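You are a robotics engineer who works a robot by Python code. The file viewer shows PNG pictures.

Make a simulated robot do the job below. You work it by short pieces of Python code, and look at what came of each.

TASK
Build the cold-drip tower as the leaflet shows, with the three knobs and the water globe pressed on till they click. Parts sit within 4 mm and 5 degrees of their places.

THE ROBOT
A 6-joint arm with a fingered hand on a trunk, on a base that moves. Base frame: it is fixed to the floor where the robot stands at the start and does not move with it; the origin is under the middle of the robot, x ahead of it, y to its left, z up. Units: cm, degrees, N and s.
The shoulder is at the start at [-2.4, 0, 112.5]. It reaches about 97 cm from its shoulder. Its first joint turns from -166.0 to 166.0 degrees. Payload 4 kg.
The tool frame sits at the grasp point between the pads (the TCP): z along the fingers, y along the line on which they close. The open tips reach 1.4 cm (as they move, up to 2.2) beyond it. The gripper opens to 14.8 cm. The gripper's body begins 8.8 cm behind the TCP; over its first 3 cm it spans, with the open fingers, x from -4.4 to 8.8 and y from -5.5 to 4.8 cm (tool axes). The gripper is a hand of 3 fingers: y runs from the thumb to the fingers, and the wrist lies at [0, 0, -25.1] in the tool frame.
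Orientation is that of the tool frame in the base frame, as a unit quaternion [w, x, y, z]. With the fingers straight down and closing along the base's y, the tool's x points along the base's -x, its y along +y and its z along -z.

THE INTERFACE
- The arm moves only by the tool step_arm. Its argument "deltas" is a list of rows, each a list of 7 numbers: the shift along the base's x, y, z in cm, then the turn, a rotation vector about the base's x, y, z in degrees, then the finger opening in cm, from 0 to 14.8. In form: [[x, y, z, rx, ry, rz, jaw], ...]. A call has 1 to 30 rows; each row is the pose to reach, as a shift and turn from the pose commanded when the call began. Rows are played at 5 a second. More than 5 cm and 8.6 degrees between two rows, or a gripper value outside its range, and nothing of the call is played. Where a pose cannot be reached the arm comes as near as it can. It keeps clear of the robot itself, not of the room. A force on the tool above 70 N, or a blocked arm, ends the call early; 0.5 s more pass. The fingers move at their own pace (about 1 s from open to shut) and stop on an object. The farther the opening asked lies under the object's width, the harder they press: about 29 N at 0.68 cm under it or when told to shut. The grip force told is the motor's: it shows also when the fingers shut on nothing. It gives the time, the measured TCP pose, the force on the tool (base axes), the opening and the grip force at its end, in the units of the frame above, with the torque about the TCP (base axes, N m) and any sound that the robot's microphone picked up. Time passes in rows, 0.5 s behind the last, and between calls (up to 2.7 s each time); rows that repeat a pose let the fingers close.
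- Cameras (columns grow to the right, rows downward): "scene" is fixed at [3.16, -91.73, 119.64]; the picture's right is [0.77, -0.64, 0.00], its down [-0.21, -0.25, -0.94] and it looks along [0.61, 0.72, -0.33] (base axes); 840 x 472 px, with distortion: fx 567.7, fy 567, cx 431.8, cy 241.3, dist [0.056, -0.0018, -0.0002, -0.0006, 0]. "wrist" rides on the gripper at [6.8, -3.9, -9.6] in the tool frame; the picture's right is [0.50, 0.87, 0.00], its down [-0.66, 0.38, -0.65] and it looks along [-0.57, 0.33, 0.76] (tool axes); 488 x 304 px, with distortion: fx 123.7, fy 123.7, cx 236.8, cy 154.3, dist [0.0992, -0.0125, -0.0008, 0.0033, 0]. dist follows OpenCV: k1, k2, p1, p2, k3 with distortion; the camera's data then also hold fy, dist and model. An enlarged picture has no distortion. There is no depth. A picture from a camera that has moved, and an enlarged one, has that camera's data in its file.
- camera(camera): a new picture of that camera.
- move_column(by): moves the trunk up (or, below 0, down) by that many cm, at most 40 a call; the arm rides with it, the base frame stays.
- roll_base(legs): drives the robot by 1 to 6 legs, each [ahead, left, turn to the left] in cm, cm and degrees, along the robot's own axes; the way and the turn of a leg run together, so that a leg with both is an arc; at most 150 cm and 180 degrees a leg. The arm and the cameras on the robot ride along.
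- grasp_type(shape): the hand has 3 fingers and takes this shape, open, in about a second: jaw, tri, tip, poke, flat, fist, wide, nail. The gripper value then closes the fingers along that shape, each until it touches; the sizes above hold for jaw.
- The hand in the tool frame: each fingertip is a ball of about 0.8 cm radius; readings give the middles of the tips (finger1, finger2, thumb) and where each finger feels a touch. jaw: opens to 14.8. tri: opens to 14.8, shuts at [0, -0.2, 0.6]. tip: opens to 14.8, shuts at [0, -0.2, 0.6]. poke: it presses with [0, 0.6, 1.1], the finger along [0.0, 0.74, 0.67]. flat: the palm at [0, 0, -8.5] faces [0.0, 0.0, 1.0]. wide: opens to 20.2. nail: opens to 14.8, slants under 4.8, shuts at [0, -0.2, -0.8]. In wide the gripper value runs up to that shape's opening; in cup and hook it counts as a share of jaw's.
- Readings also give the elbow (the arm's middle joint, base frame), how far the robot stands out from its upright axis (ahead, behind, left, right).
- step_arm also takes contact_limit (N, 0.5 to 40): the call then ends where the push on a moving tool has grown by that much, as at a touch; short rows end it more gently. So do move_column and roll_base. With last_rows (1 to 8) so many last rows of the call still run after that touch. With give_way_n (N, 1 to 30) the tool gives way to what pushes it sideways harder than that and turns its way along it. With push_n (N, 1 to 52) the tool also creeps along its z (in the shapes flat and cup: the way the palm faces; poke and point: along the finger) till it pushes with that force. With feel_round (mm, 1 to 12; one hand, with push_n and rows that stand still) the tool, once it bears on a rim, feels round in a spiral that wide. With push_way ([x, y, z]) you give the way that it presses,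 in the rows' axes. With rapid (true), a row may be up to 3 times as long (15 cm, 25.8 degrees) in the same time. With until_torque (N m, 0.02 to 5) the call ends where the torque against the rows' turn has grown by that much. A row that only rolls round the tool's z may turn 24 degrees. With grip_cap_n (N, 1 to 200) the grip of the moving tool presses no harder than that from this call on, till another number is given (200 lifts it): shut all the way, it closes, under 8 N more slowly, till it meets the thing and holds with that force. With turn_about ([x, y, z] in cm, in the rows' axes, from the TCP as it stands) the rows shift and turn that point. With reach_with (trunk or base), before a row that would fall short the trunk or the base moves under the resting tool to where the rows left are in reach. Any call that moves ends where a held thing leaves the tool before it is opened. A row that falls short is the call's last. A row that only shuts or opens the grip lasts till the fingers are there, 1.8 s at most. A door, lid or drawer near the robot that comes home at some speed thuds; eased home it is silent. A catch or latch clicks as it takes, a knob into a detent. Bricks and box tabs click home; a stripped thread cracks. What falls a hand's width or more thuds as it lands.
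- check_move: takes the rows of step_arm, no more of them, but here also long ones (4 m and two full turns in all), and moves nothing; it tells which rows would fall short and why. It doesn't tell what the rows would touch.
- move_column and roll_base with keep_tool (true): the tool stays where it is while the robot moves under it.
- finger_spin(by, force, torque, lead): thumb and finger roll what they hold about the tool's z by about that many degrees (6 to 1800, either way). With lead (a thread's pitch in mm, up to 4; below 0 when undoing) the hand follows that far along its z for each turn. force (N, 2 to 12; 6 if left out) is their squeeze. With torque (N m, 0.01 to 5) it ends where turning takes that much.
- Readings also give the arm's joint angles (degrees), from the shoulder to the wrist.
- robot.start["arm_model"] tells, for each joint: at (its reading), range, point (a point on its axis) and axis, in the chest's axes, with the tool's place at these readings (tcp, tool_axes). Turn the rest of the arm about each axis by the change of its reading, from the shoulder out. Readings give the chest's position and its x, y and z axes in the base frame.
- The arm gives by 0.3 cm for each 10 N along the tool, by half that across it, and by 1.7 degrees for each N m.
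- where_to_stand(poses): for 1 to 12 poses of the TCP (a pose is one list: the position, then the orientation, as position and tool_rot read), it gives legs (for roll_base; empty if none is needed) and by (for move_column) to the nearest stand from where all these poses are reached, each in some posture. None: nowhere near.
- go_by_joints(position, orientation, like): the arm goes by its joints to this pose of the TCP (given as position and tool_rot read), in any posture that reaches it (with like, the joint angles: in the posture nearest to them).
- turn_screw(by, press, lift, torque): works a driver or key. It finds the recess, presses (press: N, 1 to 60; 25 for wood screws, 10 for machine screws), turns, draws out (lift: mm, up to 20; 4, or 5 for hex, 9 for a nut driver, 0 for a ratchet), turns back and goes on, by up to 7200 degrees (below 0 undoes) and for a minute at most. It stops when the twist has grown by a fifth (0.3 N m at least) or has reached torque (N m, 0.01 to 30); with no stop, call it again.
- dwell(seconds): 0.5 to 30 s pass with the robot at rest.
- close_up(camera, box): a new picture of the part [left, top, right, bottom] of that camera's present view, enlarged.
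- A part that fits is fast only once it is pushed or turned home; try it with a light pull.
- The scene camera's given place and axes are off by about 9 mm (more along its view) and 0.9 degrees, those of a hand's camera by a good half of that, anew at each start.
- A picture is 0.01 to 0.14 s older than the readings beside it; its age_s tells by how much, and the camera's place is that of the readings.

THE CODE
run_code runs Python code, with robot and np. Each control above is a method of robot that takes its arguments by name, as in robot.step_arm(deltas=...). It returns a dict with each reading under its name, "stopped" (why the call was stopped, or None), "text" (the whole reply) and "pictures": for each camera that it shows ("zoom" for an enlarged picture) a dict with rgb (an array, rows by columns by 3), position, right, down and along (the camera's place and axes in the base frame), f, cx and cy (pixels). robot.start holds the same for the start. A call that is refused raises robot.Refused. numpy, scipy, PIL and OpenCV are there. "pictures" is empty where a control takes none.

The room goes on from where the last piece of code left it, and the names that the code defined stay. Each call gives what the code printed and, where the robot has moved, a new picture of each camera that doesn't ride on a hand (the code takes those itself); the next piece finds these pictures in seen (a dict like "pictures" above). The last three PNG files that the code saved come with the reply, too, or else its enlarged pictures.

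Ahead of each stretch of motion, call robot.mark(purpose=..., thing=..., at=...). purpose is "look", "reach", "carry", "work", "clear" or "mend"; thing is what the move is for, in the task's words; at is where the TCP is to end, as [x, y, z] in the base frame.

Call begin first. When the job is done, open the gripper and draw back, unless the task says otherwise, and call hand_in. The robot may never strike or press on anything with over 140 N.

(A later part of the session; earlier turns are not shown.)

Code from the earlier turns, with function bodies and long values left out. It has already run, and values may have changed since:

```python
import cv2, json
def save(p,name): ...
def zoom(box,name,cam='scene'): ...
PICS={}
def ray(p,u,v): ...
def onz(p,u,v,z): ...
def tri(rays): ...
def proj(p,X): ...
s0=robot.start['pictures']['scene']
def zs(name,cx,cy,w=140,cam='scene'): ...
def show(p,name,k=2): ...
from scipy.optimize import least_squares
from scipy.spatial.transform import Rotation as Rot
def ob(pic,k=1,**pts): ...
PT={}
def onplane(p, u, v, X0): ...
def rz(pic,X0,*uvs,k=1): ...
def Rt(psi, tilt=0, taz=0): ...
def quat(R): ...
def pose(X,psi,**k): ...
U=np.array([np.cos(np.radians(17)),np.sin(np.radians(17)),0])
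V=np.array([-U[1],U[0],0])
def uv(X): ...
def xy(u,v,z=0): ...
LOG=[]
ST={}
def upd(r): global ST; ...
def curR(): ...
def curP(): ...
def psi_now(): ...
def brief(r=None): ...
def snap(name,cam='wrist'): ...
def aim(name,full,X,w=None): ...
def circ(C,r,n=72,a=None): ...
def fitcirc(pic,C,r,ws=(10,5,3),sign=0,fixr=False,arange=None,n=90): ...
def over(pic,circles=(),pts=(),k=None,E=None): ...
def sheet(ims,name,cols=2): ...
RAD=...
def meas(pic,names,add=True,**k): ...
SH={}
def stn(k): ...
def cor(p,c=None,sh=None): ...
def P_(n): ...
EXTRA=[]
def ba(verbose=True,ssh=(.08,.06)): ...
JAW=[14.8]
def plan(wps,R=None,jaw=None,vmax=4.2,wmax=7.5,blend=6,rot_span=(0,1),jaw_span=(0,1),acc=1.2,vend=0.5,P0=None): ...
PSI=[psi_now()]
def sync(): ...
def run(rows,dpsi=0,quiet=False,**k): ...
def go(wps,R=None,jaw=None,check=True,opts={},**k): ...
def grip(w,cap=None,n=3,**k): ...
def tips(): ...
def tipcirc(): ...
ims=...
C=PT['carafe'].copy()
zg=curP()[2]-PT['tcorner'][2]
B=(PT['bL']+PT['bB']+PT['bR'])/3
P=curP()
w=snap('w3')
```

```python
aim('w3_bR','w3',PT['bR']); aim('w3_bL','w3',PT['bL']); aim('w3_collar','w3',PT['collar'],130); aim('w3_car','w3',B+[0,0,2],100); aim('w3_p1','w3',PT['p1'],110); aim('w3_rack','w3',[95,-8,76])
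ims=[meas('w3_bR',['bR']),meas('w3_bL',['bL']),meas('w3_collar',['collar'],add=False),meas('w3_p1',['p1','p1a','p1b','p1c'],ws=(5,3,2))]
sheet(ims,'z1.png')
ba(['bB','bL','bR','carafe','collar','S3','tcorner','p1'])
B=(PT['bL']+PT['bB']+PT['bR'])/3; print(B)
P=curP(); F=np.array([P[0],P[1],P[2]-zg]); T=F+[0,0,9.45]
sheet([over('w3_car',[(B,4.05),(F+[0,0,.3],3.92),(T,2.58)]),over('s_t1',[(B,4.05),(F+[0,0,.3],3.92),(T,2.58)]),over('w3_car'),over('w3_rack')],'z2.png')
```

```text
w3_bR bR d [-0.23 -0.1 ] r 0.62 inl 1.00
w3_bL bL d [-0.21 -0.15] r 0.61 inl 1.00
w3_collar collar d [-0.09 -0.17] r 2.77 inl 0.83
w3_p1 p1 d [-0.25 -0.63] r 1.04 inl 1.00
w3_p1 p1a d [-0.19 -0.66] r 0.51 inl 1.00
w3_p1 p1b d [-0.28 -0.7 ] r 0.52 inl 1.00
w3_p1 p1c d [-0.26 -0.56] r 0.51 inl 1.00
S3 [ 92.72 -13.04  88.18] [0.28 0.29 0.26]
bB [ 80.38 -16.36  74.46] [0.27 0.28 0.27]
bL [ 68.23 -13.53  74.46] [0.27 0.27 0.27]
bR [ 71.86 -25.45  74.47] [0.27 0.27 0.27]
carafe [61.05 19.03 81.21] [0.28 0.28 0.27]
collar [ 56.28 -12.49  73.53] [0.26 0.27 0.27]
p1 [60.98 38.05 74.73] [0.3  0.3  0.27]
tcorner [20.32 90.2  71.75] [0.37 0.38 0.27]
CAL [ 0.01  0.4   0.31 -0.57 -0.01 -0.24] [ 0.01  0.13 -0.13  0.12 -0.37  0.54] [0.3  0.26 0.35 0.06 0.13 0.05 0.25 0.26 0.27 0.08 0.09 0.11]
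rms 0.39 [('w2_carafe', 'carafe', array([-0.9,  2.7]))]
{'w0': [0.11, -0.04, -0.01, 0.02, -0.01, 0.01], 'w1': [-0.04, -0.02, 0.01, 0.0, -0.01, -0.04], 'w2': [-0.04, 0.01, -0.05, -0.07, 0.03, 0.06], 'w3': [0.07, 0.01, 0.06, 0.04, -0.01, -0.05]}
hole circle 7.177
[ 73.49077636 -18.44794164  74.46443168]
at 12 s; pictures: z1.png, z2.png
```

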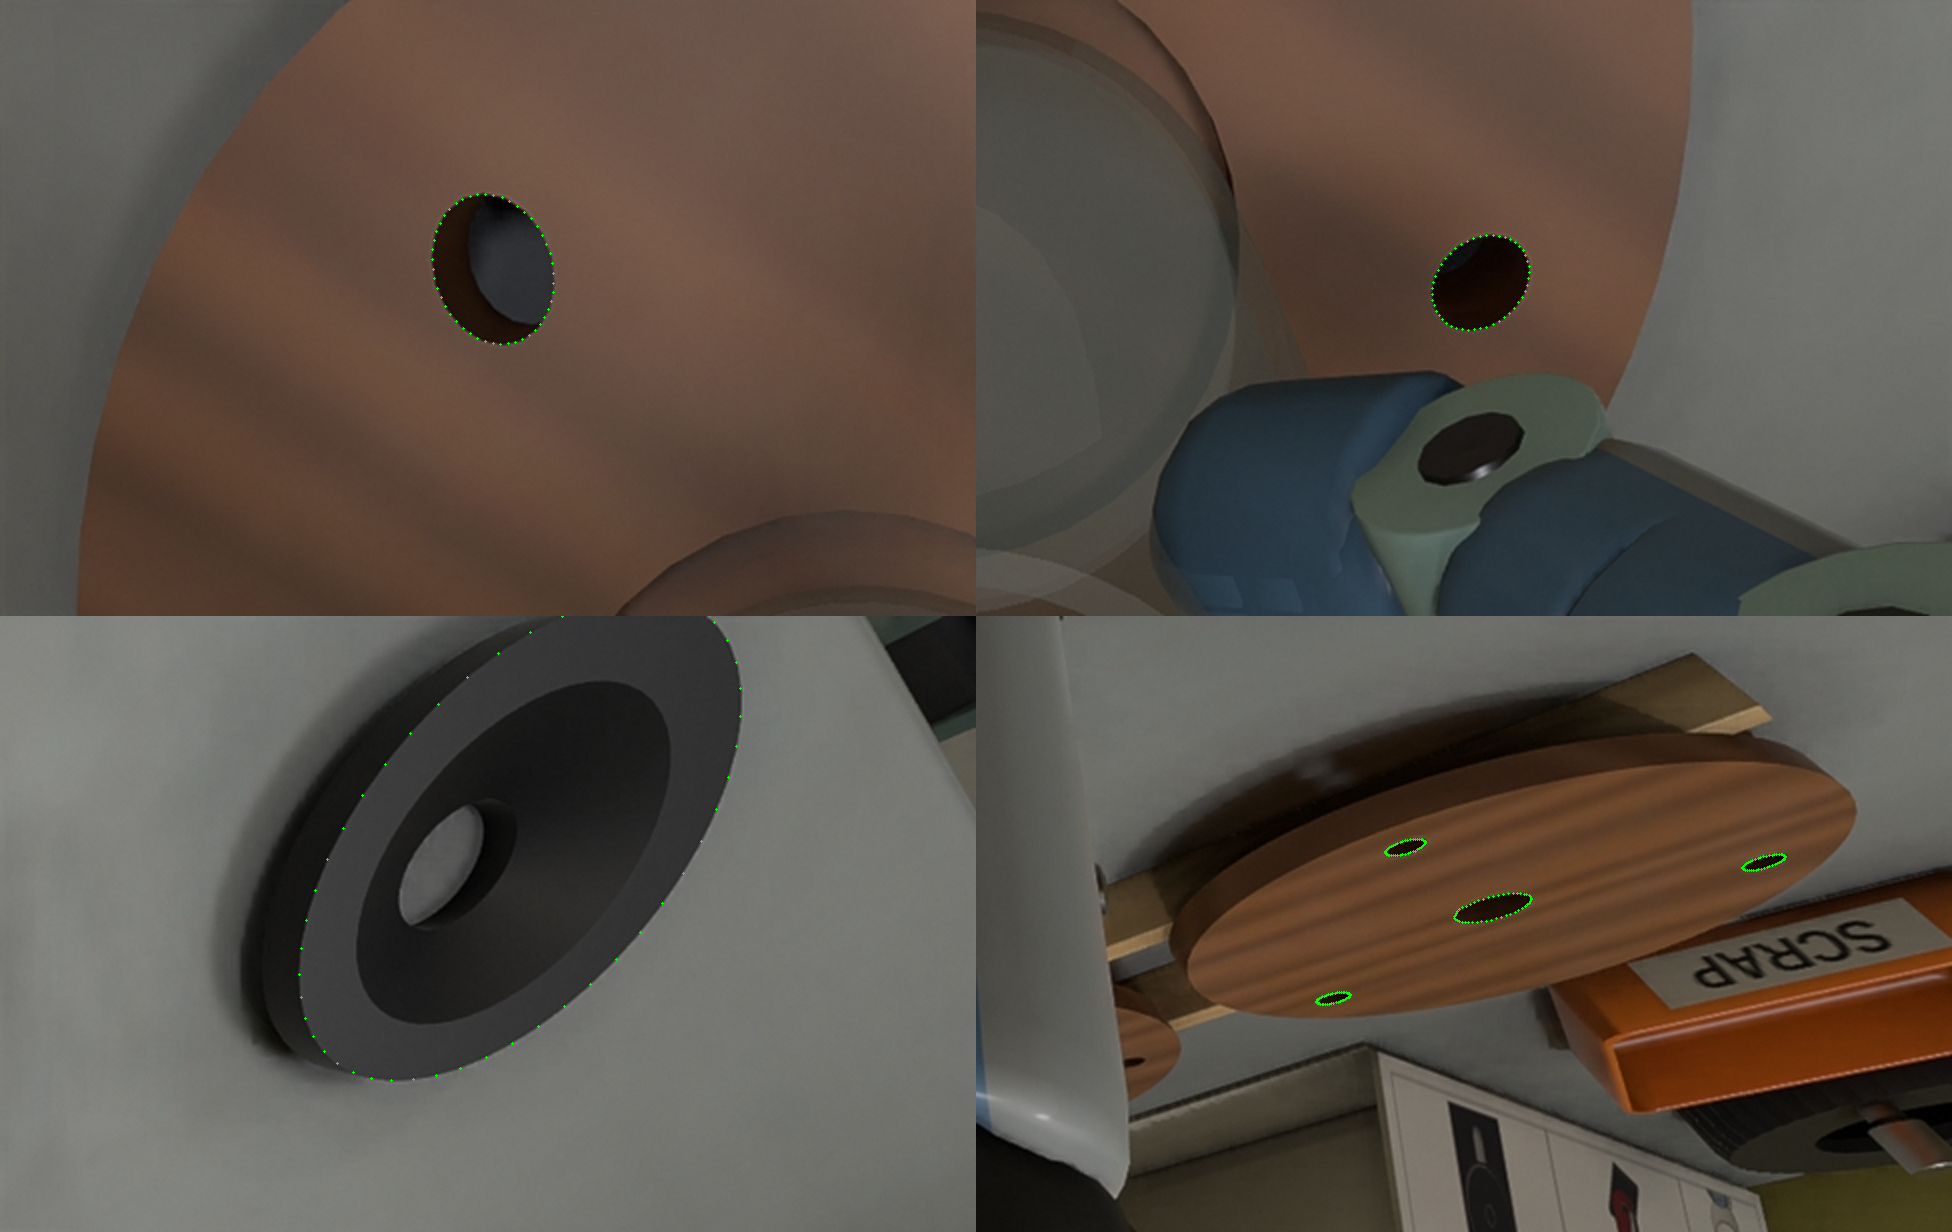

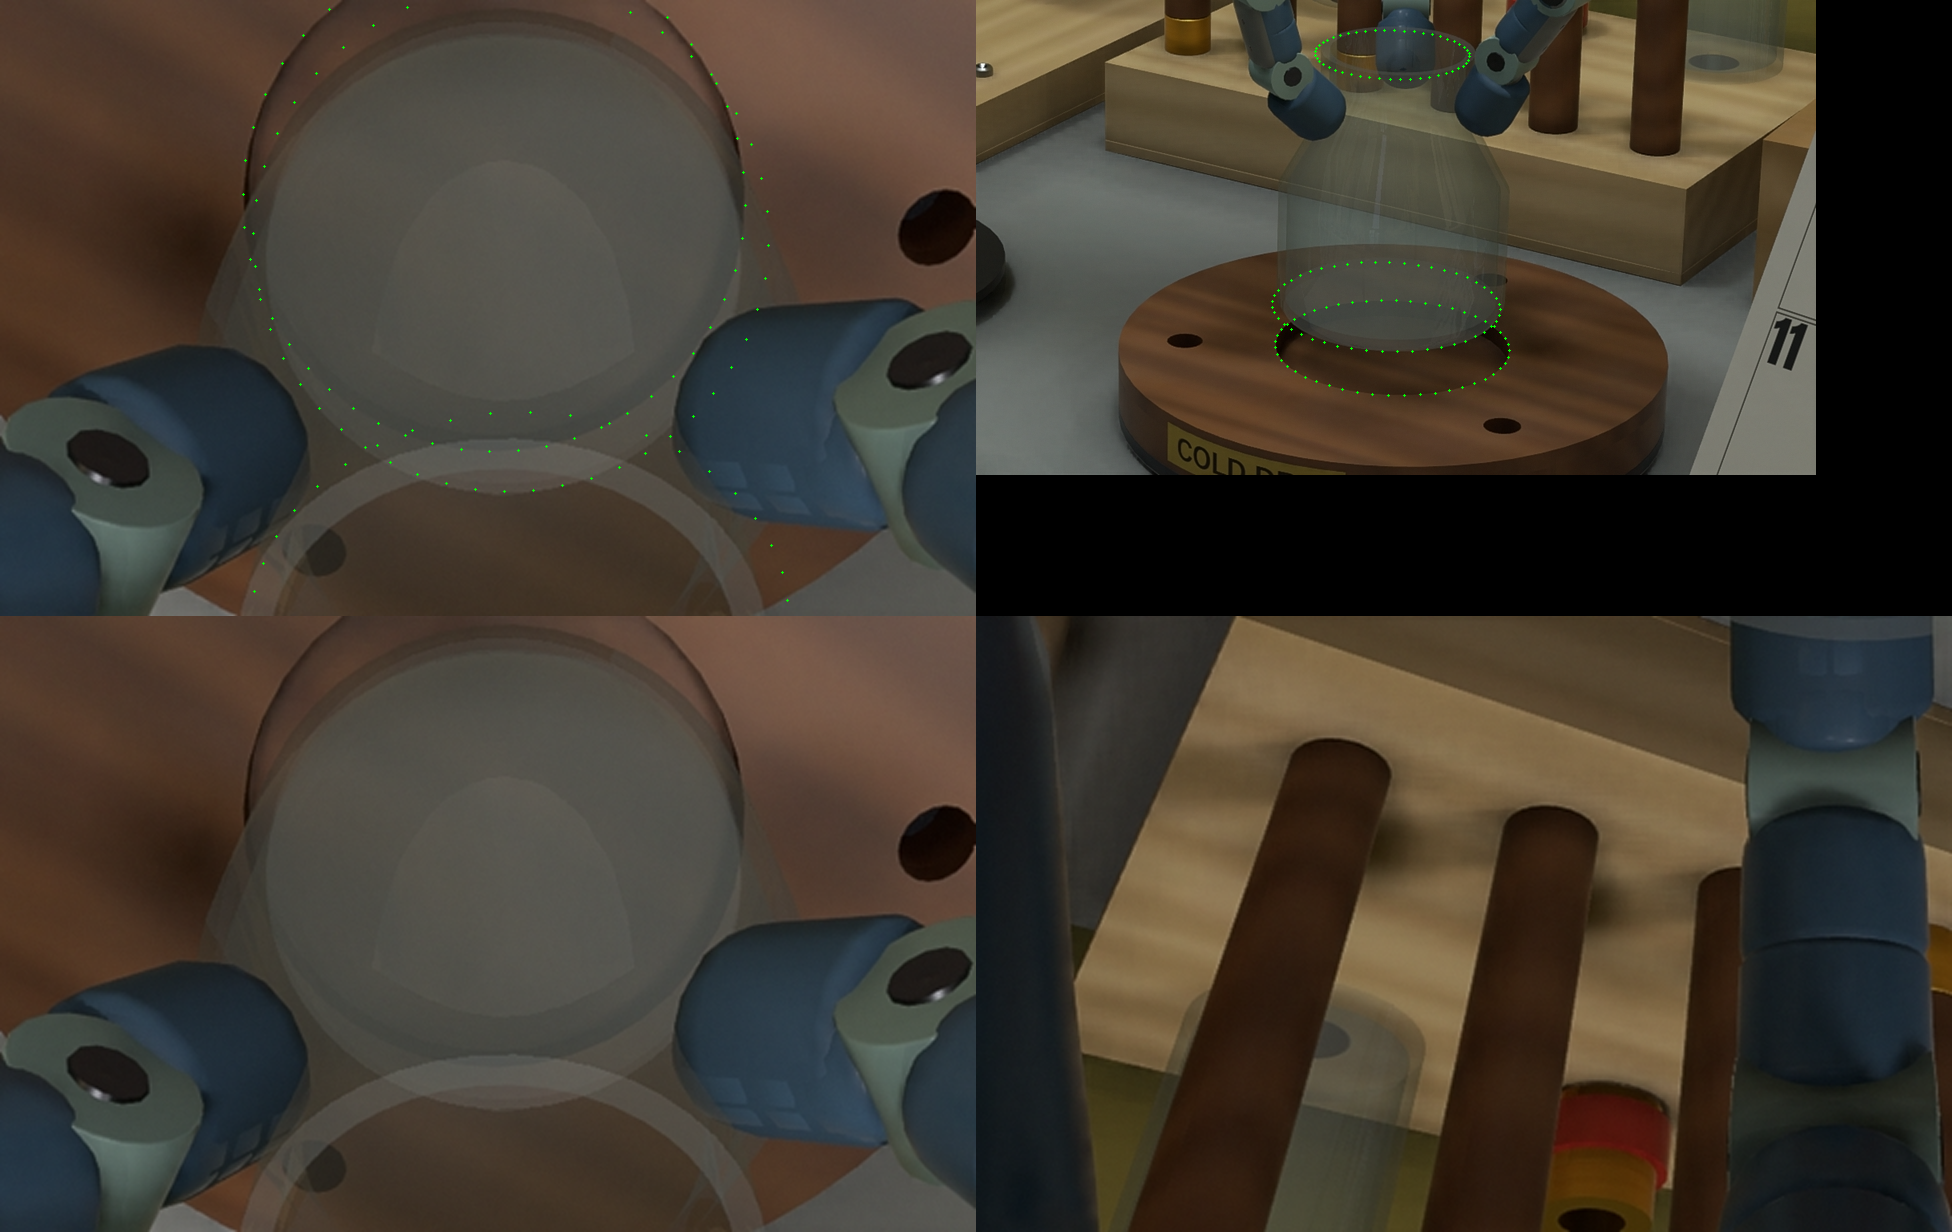

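```python
def edgefit(views,C0,r0,fixr=False,fixz=False):
    # views: list of (pic, array of edge pixels); fits one level circle to all
    def res(x):
        r=[]; rr=r0 if fixr else x[3]; C=np.array([x[0],x[1],C0[2] if fixz else x[2]])
        for pic,E in views:
            q=proj(P_(pic),circ(C,rr,720)); t=np.roll(q,-1,0)-np.roll(q,1,0); t/=np.linalg.norm(t,axis=1)[:,None]
            for e in np.array(E,float):
                i=np.argmin(((q-e)**2).sum(1)); d=e-q[i]; r.append(d[0]*t[i,1]-d[1]*t[i,0])
        return np.array(r+[(x[3]-r0)*.1,(x[2]-C0[2])*.1])
    s=least_squares(res,[*C0,r0],loss='cauchy',f_scale=1.0,diff_step=1e-5); return s.x[:3].round(3),round(s.x[3],3),round(float(np.median(np.abs(s.fun))),2)
h=lambda L:(np.array(L,float)+.5)/2-.5
print('foot',edgefit([('w3_car',h([(500,22),(400,42),(600,43),(330,90),(670,96)])),('s_t1',[(303,303),(532,303),(417,348),(350,338),(485,338)])],F+[0,0,.3],3.93))
f=fitcirc('w3_car',T+[.35,.05,0],2.58,ws=(6,3,2),sign=-1,arange=(150,300)); g=fitcirc('s_t1',T+[.35,.05,0],2.58,ws=(3,2),sign=-1)
print(f['C'],f['r'],f['inl'],g['C'],g['r'],g['inl'])
print('rim',edgefit([('w3_car',f['E']),('s_t1',g['E'])],T,2.58))
f2=fitcirc('w3_car',F+[.2,.15,.3],3.93,ws=(4,2),sign=1,arange=(170,285)); print(f2['C'],f2['r'],f2['inl'])
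print('recess',edgefit([('w3_bR',fitcirc('w3_bR',B,4.05,ws=(4,2),arange=(200,290))['E']),('s_base',fitcirc('s_base',B,4.05,ws=(4,2),arange=(-40,140))['E'])],B,4.05))
print('P',P,'B',B)
sheet([over('w3_car',[(f['C'],f['r']),(f2['C'],f2['r'])]),over('s_t1',[(g['C'],g['r']),(f2['C'],f2['r'])])],'z1.png')
```

```text
foot (array([ 73.725, -18.057,  75.9  ]), np.float64(3.853), 0.34)
[ 73.62256063 -18.17882542  85.12054135] 2.576358643441936 0.9666666666666667 [ 73.76228033 -18.07263777  85.12054135] 2.583765998602768 0.8111111111111111
rim (array([ 73.591, -18.217,  85.196]), np.float64(2.567), 0.19)
[ 73.63119667 -18.10088642  75.97054135] 3.951102177902032 0.8555555555555555
recess (array([ 73.481, -18.447,  74.463]), np.float64(4.035), 0.18)
P [ 73.33 -18.24  84.4 ] B [ 73.49077636 -18.44794164  74.46443168]
at 12 s; pictures: z1.png
```

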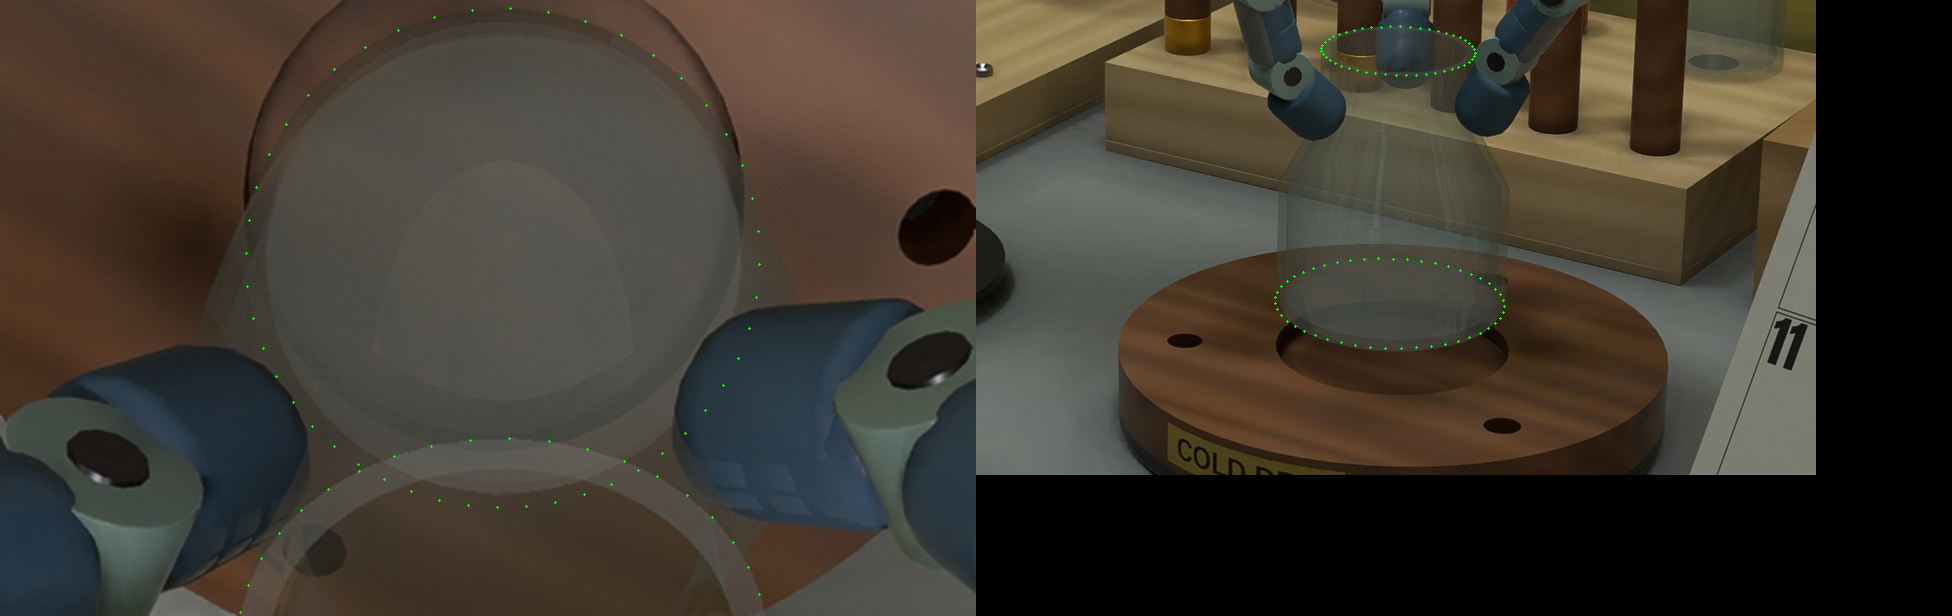

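```python
def down(dxy,dz,lim=5,step=.4,first=.6,w=None,**k):
    w=JAW[0] if w is None else w
    zs_=[first/2,first]; 
    while zs_[-1]<dz-1e-6: zs_.append(min(dz,zs_[-1]+step))
    rows=[[float(dxy[0])*(.6 if i==0 else 1),float(dxy[1])*(.6 if i==0 else 1),-float(z),0,0,0,w] for i,z in enumerate(zs_)]
    return run(rows,contact_limit=lim,**k)
down([-.18,-.27],2.2,lim=5)
aim('s_t1','s0',B+[0,0,4],150); save(PICS['s_t1'],'z2.png')
```

```text
t 13.4 P [73.24, -18.56, 82.54] psi 16.9 zax [0.002 0.   ] F [0.0, -0.7, 0.7] M [0.01, 0.01, 0.01] w 4.97 gf 13.9 stopped stopped in row 6: the force on the tool changed by as much as was asked; the commanded pose now lies on the row's line, as far along as the tool got
   touch : [[2.27, 1.3, 0.5], [-2.44, 1.42, 0.57], [-0.12, -2.29, 0.34]]
   joints allow a turn about the tool's z of : [300.0, -40.0]
   stopped in row 6 : the force on the tool changed by as much as was asked; the commanded pose now lies on the row's line, as far along as the tool got
at 13 s; pictures: scene, z2.png
```

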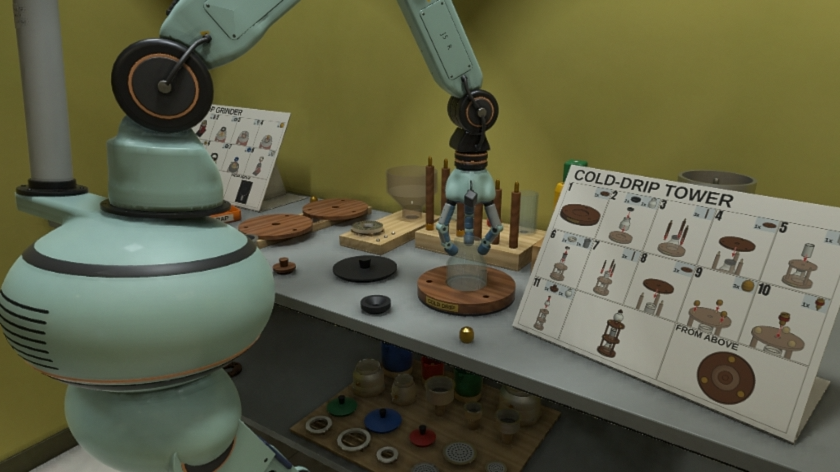

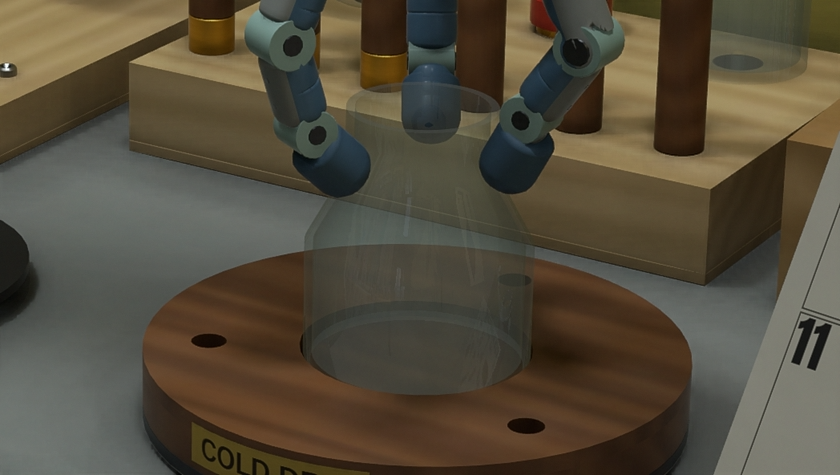

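```python
PICS['s_c3']=PICS['s_t2']
ob('w3_car',1,car3=proj(P_('w3_car'),[73.591,-18.217,85.196])[0]); ob('s_c3',1,car3=proj(P_('s_c3'),[73.591,-18.217,85.196])[0])
PT['car3']=np.array([73.591,-18.217,85.196])
tc3=np.array([73.33,-18.24,84.4])+Rt(16.9).apply([-.01,.26,0])+SH['w3'][:3]
EXTRA.append(lambda P:(P['car3']-tc3)[:2]/.07)
ba(['bB','bL','bR','carafe','collar','S3','tcorner','p1'])
def balls(pic,X,r=.8,k=None):
    p=P_(pic); k=k or (2 if p['cam']=='wrist' else 1); im=over(pic,k=k)
    for x in X:
        u,v=proj(p,x)[0]; d=(x-p['position'])@p['along']; cv2.circle(im,(int(u*k),int(v*k)),int(r*p['f']/d*k),(0,255,0),1)
    return im
def tipsof(L):
    w,x,y,z=L['tool_rot']; return np.array(L['position'])+Rot.from_quat([x,y,z,w]).apply(np.array(L['fingertips']))
print([ (i,L['t']) for i,L in enumerate(LOG)])
sheet([balls('s_hand',tipsof(LOG[0])),balls('s_tmp',tipsof(LOG[2])),balls('s_c3',tipsof(LOG[5])),balls('s_t1',tipsof(LOG[6]))],'z1.png')
```

```text
S3 [ 92.47 -12.8   88.18] [0.1  0.1  0.26]
bB [ 80.14 -16.13  74.47] [0.09 0.09 0.27]
bL [ 68.   -13.31  74.48] [0.08 0.08 0.27]
bR [ 71.63 -25.23  74.48] [0.08 0.09 0.27]
carafe [60.8  19.23 81.21] [0.12 0.12 0.26]
collar [ 56.05 -12.27  73.54] [0.1  0.1  0.27]
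p1 [60.72 38.24 74.75] [0.15 0.16 0.27]
tcorner [20.03 90.35 71.76] [0.27 0.3  0.27]
CAL [-0.24  0.38  0.38 -0.57 -0.05 -0.25] [ 0.32  0.13 -0.13  0.12 -0.34  0.51] [0.23 0.26 0.28 0.05 0.12 0.05 0.09 0.18 0.21 0.08 0.09 0.1 ]
rms 0.39 [('w2_carafe', 'carafe', array([-0.9,  2.7]))]
{'w0': [0.05, -0.11, -0.01, 0.02, -0.01, 0.01], 'w1': [-0.05, -0.01, 0.01, 0.0, -0.01, -0.04], 'w2': [-0.05, 0.0, -0.04, -0.07, 0.04, 0.07], 'w3': [0.08, 0.03, 0.06, 0.05, -0.01, -0.05]}
hole circle 7.172
[(0, 0.0), (1, 1.9), (2, 4.4), (3, 6.2), (4, 7.6), (5, 11.5), (6, 13.4)]
at 13 s; pictures: z1.png
```

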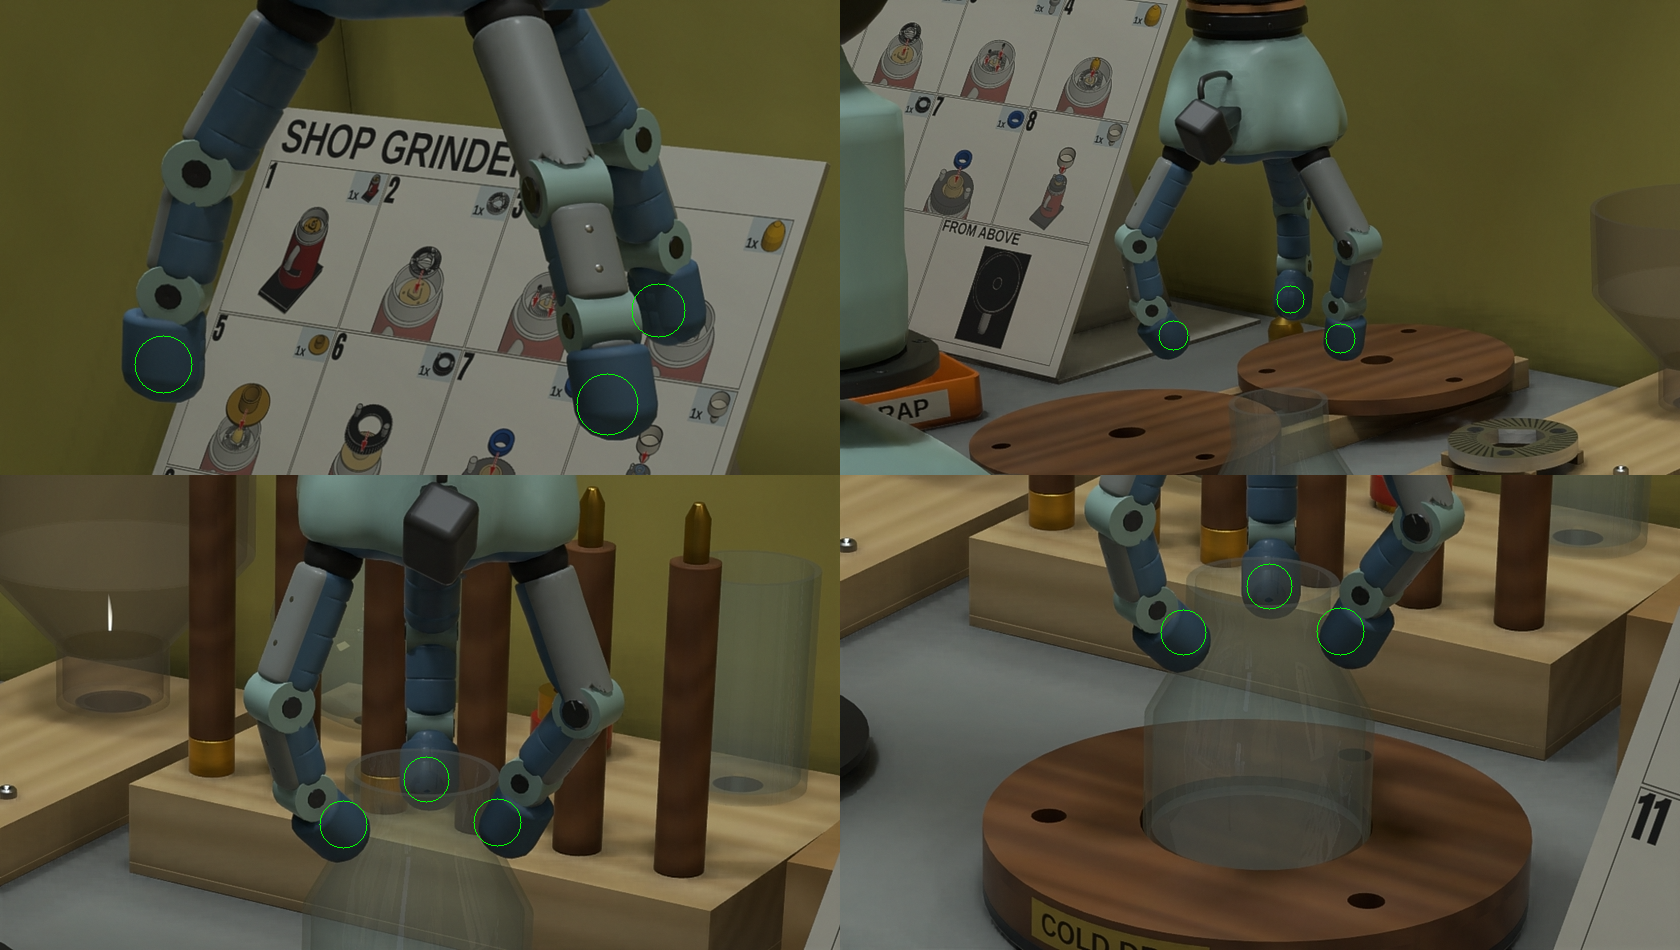

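```python
P=curP()
robot.mark(purpose='clear',thing='carafe',at=[float(P[0]),float(P[1]),88])
grip(7.6,n=2,quiet=True)
C=PT['collar'].copy()
robot.mark(purpose='reach',thing='carafe collar',at=[float(C[0]),float(C[1]),73.6])
go([[P[0],P[1],89],[C[0],C[1],86],[C[0],C[1],77.5]],17,7.8,blend=3.5)
print(ST['joint angles'])
w=snap('w4'); show(w,'z1.png',2)
aim('w4_collar','w4',C,110); aim('w4_p1','w4',PT['p1'],90); aim('w4_lid','w4',PT['lid']); aim('w4_bL','w4',PT['bL'])
aim('s_t1','s0',(C+B)/2+[0,0,3],190)
sheet([meas('w4_collar',['collar'],add=False),meas('w4_lid',['lid'],ws=(6,3,2)),meas('w4_bL',['bL'],ws=(6,3,2)),over('s_t1')],'z2.png')
```

```text
NOT MOVED would fall short: row 9, 10, 11, 12, 13 (row 9: joint 6 at its end (1 is at the shoulder); short by 0.9 cm and 0.0 degrees; another posture of the arm reaches the last pose; with reach_with the robot looks for a place from which the rows are in reach)
fingertips at the last pose, as now bent (base frame): [[51.5, -11.4, 76.9], [59.1, -8.9, 76.9], [57.3, -16.6, 76.8]]
Traceback (most recent call last):
  File "code29", line 7, in <module>
    go([[P[0],P[1],89],[C[0],C[1],86],[C[0],C[1],77.5]],17,7.8,blend=3.5)
    ~~^^^^^^^^^^^^^^^^^^^^^^^^^^^^^^^^^^^^^^^^^^^^^^^^^^^^^^^^^^^^^^^^^^^
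  File "code21", line 44, in go
    if 'every row is in reach' not in c['text']: print('NOT MOVED',c['text']); raise RuntimeError('reach')
                                                                               ^^^^^^^^^^^^^^^^^^^^^^^^^^^
RuntimeError: reach
at 15 s; pictures: scene
```

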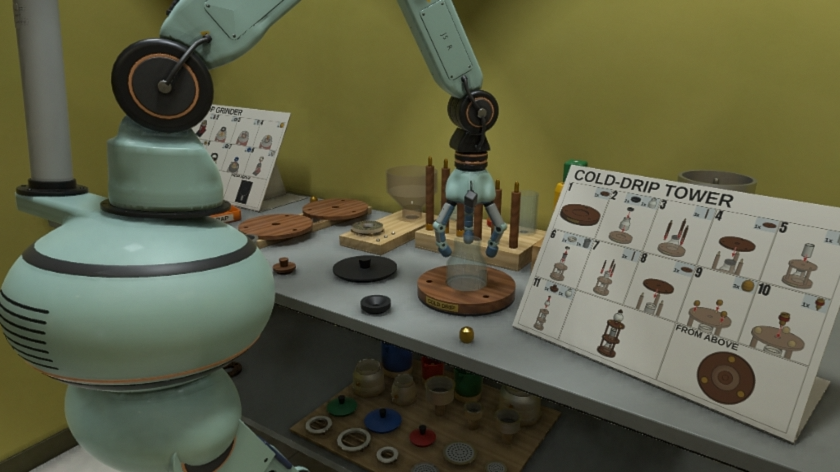

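```python
AM=robot.start['arm_model']; A_at=np.array(AM['at']); A_pt=np.array(AM['point']); A_ax=np.array(AM['axis']); A_rng=np.array(AM['range'])
def fk(q,chest=None):
    cp,ca=(np.array(ST['chest position']),np.array(ST['chest axes']).T) if chest is None else chest
    R=np.eye(3); t=np.zeros(3)
    for i in range(7):
        if i==2: continue
        Ri=Rot.from_rotvec(np.radians(q[i]-A_at[i])*A_ax[i]/np.linalg.norm(A_ax[i])).as_matrix()
        t=t+R@(A_pt[i]-Ri@A_pt[i]); R=R@Ri
    return cp+ca@(t+R@np.array(AM['tcp'])), ca@R@np.array(AM['tool_axes']).T
def ik(X,R,q0,chest=None):
    Rm=R.as_matrix(); q0=np.array(q0,float)
    def res(q):
        p,M=fk(q,chest); return np.concatenate([p-X,np.degrees(Rot.from_matrix(M@Rm.T).as_rotvec())*.5,(q-q0)*1e-4])
    s=least_squares(res,q0,method='lm'); return s.x,np.linalg.norm(s.fun[:6])
print(fk(ST['joint angles'])[0],curP(),ST['joint angles'])
def trace(wps,psi,chest=None,q=None,n=6,P0=None,psi0=None):
    q=np.array(ST['joint angles']) if q is None else q; a=curP() if P0 is None else np.array(P0); p0=PSI[0] if psi0 is None else psi0
    for k,w in enumerate(wps):
        for t in np.linspace(0,1,n+1)[1:]:
            q,e=ik(a+(np.array(w)-a)*t,Rt(p0+(psi-p0)*(k+t)/len(wps)),q,chest)
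        a=np.array(w,float); print(np.round(w,1),q.round(0),round(e,2))
    return q
q=trace([[P[0],P[1],89],[C[0],C[1],86],[C[0],C[1],82],[C[0],C[1],77.5],[C[0],C[1],73.6]],17)
```

```text
[ 73.12561154 -18.45906291  82.56404471] [ 73.32 -18.6   82.51] [32.7, 37.9, 0.0, 108.8, 9.0, 27.2, -130.5]
[ 73.2 -18.6  89. ] [  33.   30.    0.  109.    7.   35. -129.] 0.0
[ 56.1 -12.3  86. ] [  31.   20.    0.  144.   21.   11. -141.] 0.0
[ 56.1 -12.3  82. ] [  30.   28.    0.  143.   52.    5. -172.] 0.0
[ 56.1 -12.3  77.5] [  29.   37.    0.  141.  137.    5. -256.] 0.0
[ 56.1 -12.3  73.6] [  29.   44.    0.  138.  157.   10. -277.] 0.0
at 15 s; pictures: none, as the robot has not moved
```

```python
def chest_at(du,dv):
    return (np.array(ST['chest position'])+du*U+dv*V,np.array(ST['chest axes']).T)
for du,dv in [(-8,0),(-10,0),(-12,0),(-10,3),(-12,2)]:
    print(du,dv); trace([[C[0],C[1],73.6]],17,chest_at(du,dv),P0=np.array([P[0],P[1],89])+du*U+dv*V,n=10)
```

```text
-8 0
[ 56.1 -12.3  73.6] [  23.   44.    0.  126.   50.    4. -163.] 0.0
-10 0
[ 56.1 -12.3  73.6] [  22.   45.    0.  123.   29.    6. -140.] 0.0
-12 0
[ 56.1 -12.3  73.6] [  21.   45.    0.  120.   19.    8. -130.] 0.0
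-10 3
[ 56.1 -12.3  73.6] [  26.   45.    0.  121.   25.    8. -141.] 0.0
-12 2
[ 56.1 -12.3  73.6] [  24.   46.    0.  118.   18.   10. -132.] 0.0
at 15 s; pictures: none, as the robot has not moved
```

```python
P=curP()
robot.mark(purpose='clear',thing='carafe',at=[float(P[0]),float(P[1]),88])
go([[P[0],P[1],88]],17,7.8)
robot.mark(purpose='reach',thing='carafe collar',at=[float(C[0]),float(C[1]),73.6])
def roll(a,l,t=0,**k):
    r=upd(robot.roll_base(legs=[[float(a),float(l),float(t)]],**k)); PSI[0]+=t; sync(); brief(r); x,y,hd=r['robot x, y, heading']; print('   stand',uv([x,y,0])[:2],hd); return r
roll(-13,4)
go([[C[0],C[1],84],[C[0],C[1],77.5]],17,7.8,blend=3.5)
print(ST['joint angles'])
w=snap('w4'); show(w,'z1.png',2)
aim('w4_collar','w4',C,110); aim('w4_p1','w4',PT['p1'],90); aim('w4_lid','w4',PT['lid']); aim('w4_bL','w4',PT['bL'])
aim('s_t1','s0',(C+B)/2+[0,0,3],190)
sheet([meas('w4_collar',['collar'],add=False),meas('w4_lid',['lid'],ws=(6,3,2)),meas('w4_bL',['bL'],ws=(6,3,2)),over('s_t1')],'z2.png')
```

```text
t 16.1 P [73.18, -18.56, 87.94] psi 17.4 zax [0.002 0.   ] F [-0.1, 0.4, -0.1] M [0.03, 0.02, 0.01] w 7.79 gf 0.0 stopped None
   joints allow a turn about the tool's z of : [300.0, -40.0]
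t 17.8 P [59.77, -18.45, 88.01] psi 17.5 zax [ 0.002 -0.002] F [-0.5, 0.4, -0.7] M [0.01, 0.0, 0.01] w 7.8 gf 0.1 stopped None
   stand [14.  -9.1] 17.1
t 19.9 P [56.13, -12.4, 77.24] psi 17.0 zax [ 0.002 -0.002] F [-0.6, 0.1, 0.4] M [-0.01, -0.02, -0.02] w 7.8 gf 0.0 stopped None
   joints allow a turn about the tool's z of : [300.0, -40.0]
[25.8, 41.2, 0.0, 116.9, 12.0, 15.3, -127.2]
w4_collar collar d [0.01 0.02] r 2.78 inl 0.92
w4_lid lid d [ 0.27 -0.14] r 1.31 inl 0.22
w4_bL bL d [-0.02 -0.01] r 0.61 inl 1.00
at 20 s; pictures: scene, z1.png, z2.png
```

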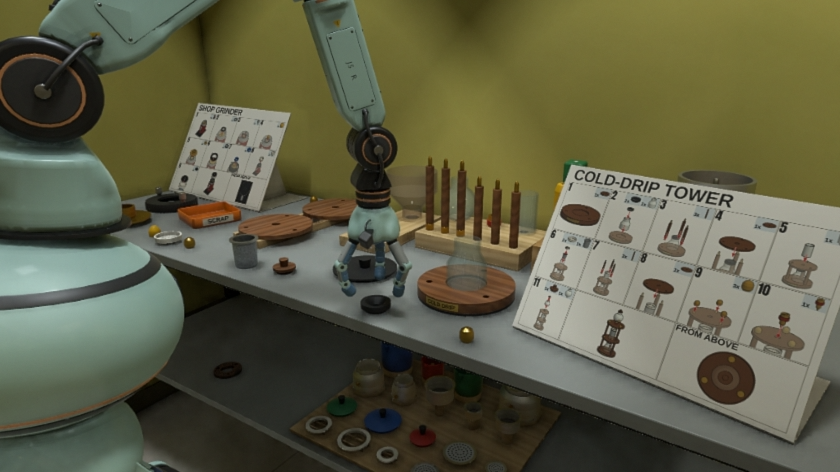

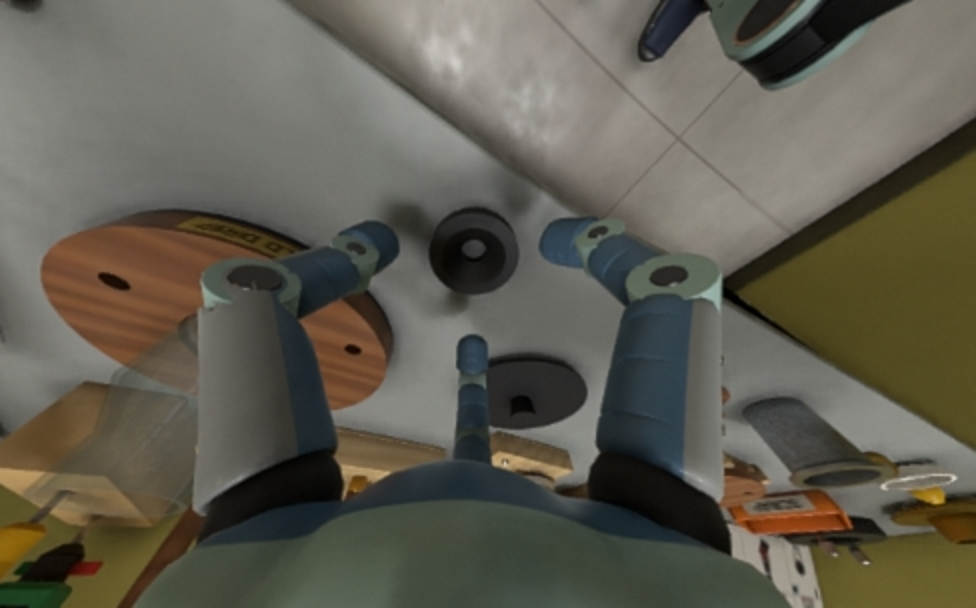

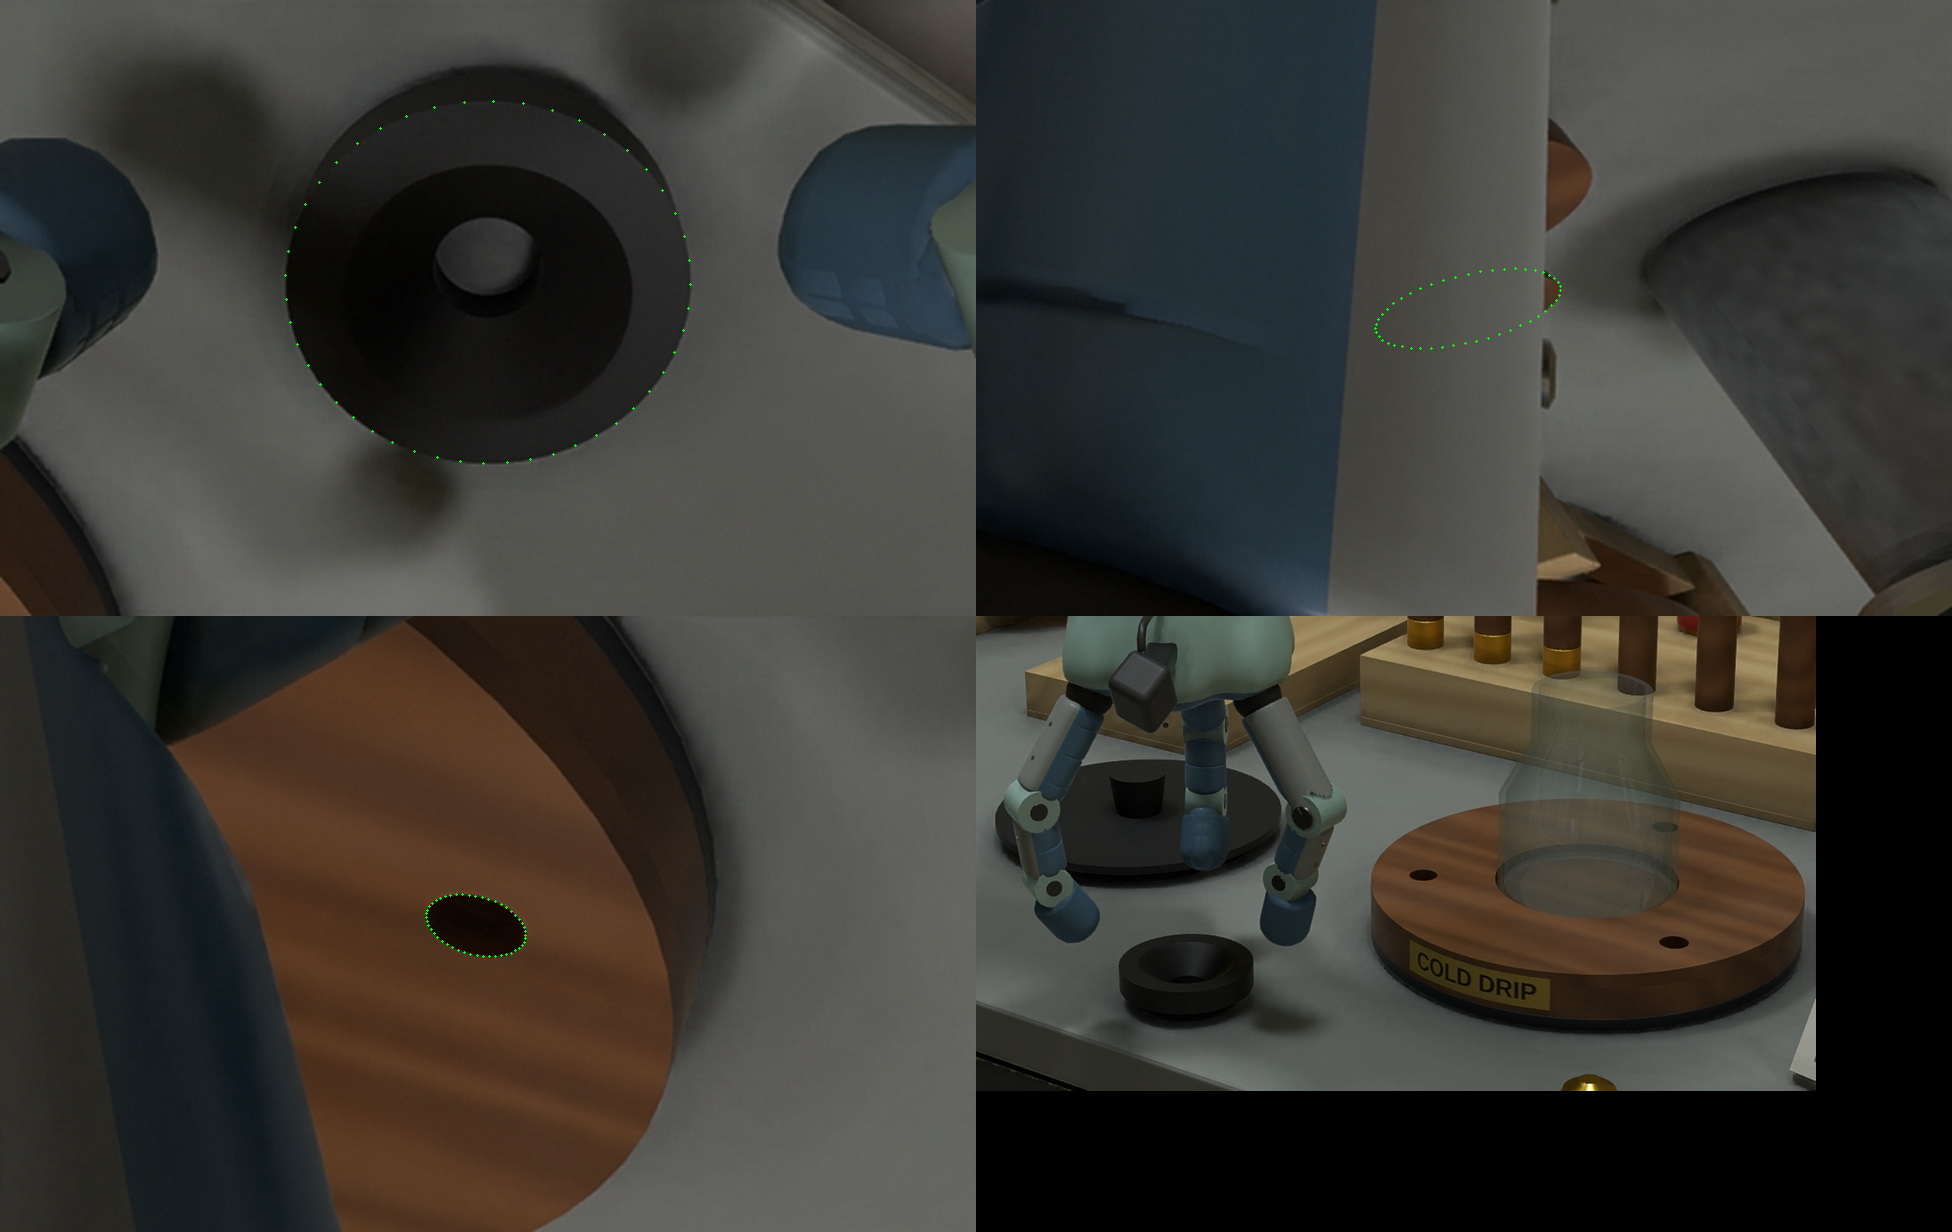

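```python
print(curR().inv().apply(w['position']-curP()))
go([[C[0],C[1],73.65]],17,7.0,vmax=1.0,opts=dict(contact_limit=3))
aim('s_t1','s0',C+[0,0,2],140); save(PICS['s_t1'],'z1.png')
```

```text
[ 6.58676617 -3.93056702 -9.85218018]
t 21.8 P [56.06, -12.21, 73.85] psi 17.1 zax [-0.007  0.003] F [-0.4, -0.3, -0.5] M [0.0, -0.01, 0.0] w 7.0 gf 0.0 stopped None
   joints allow a turn about the tool's z of : [300.0, -40.0]
at 22 s; pictures: scene, z1.png
```

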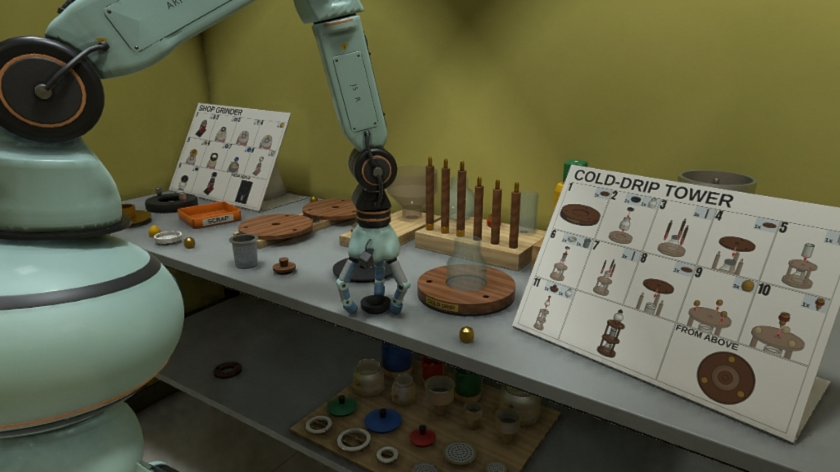

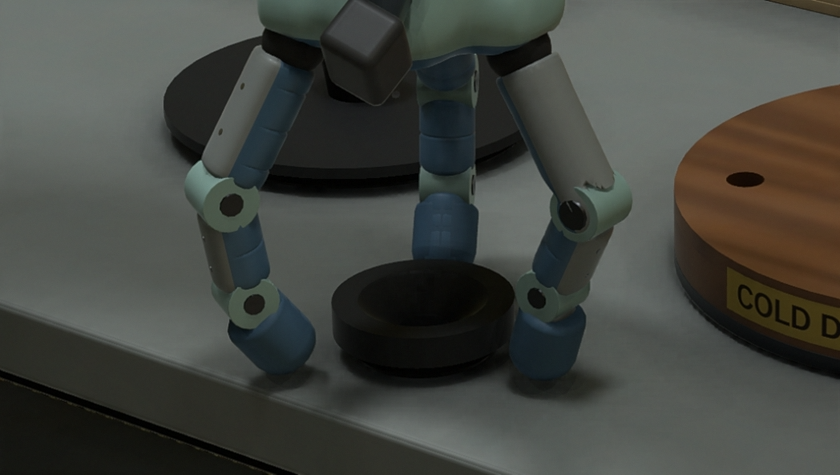

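```python
OFF=np.array([6.59,-3.94,-9.78])
def est():
    p=robot.camera(camera='wrist')['pictures']['wrist']
    return (curP()+p['position']-curR().apply(OFF))/2
print(curP(),est())
run([[0,0,-.2,0,0,0,6.4],[0,0,-.2,0,0,0,4.6],[0,0,-.2,0,0,0,4.6],[0,0,-.2,0,0,0,4.6]],grip_cap_n=10)
print(ST['fingertips'],tipcirc(),est())
B=(PT['bL']+PT['bB']+PT['bR'])/3
f=fitcirc('s_t1',C,2.8,add=None) if False else None
P=est(); zg=P[2]-PT['tcorner'][2]; print(zg)
robot.mark(purpose='carry',thing='carafe collar',at=[float(B[0]),float(B[1]),84.5])
go([[P[0],P[1],80],[P[0]+4,P[1]-1.5,89],[B[0],B[1]-.2,89],[B[0],B[1]-.2,83.37+zg+.9]],17,blend=4,P0=P)
print(ST['fingertips'],tipcirc(),est())
w=snap('w5'); aim('w5_col','w5',curP()-[0,0,2],110); aim('w5_bR','w5',PT['bR']); aim('w5_bL','w5',PT['bL']); aim('s_t1','s0',curP()-[0,0,2],140)
sheet([meas('w5_bR',['bR']),meas('w5_bL',['bL']),over('w5_col'),over('s_t1')],'z1.png')
```

```text
[ 56.06 -12.21  73.85] [ 56.00637984 -12.15166693  73.82709558]
t 23.3 P [55.97, -12.14, 73.7] psi 17.1 zax [-0.007  0.003] F [-0.2, -0.2, -0.7] M [0.01, 0.04, -0.02] w 5.13 gf 9.6 stopped None
   mean force : [0.02, 0.22, 0.05]
   touch : [[2.43, 1.19, 0.58], [-2.46, 1.43, 0.62], [-0.12, -2.8, 0.62]]
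   joints allow a turn about the tool's z of : [300.0, -40.0]
[[2.88, 1.57, 0.47], [-2.88, 1.57, 0.61], [0.03, -3.25, 0.57]] (array([-0.  ,  0.02]), 3.27, array([0.47, 0.61, 0.57])) [ 55.83637984 -12.14666693  73.68209558]
1.9196549533229046
t 26.4 P [73.41, -18.52, 86.05] psi 17.1 zax [ 0.005 -0.003] F [-0.3, 0.0, 0.2] M [0.0, 0.0, 0.0] w 5.1 gf 10.1 stopped None
   touch : [[2.36, 1.32, 0.56], [-2.36, 1.44, 0.61], [-0.13, -2.8, 0.54]]
   joints allow a turn about the tool's z of : [290.0, -50.0]
[[2.88, 1.57, 0.47], [-2.88, 1.57, 0.61], [0.03, -3.25, 0.57]] (array([-0.  ,  0.02]), 3.27, array([0.47, 0.61, 0.57])) [ 73.38557421 -18.54806884  86.11718128]
w5_bR bR d [ 0.01 -0.17] r 0.62 inl 1.00
w5_bL bL d [-0.  -0.1] r 0.62 inl 1.00
at 26 s; pictures: scene, z1.png
```

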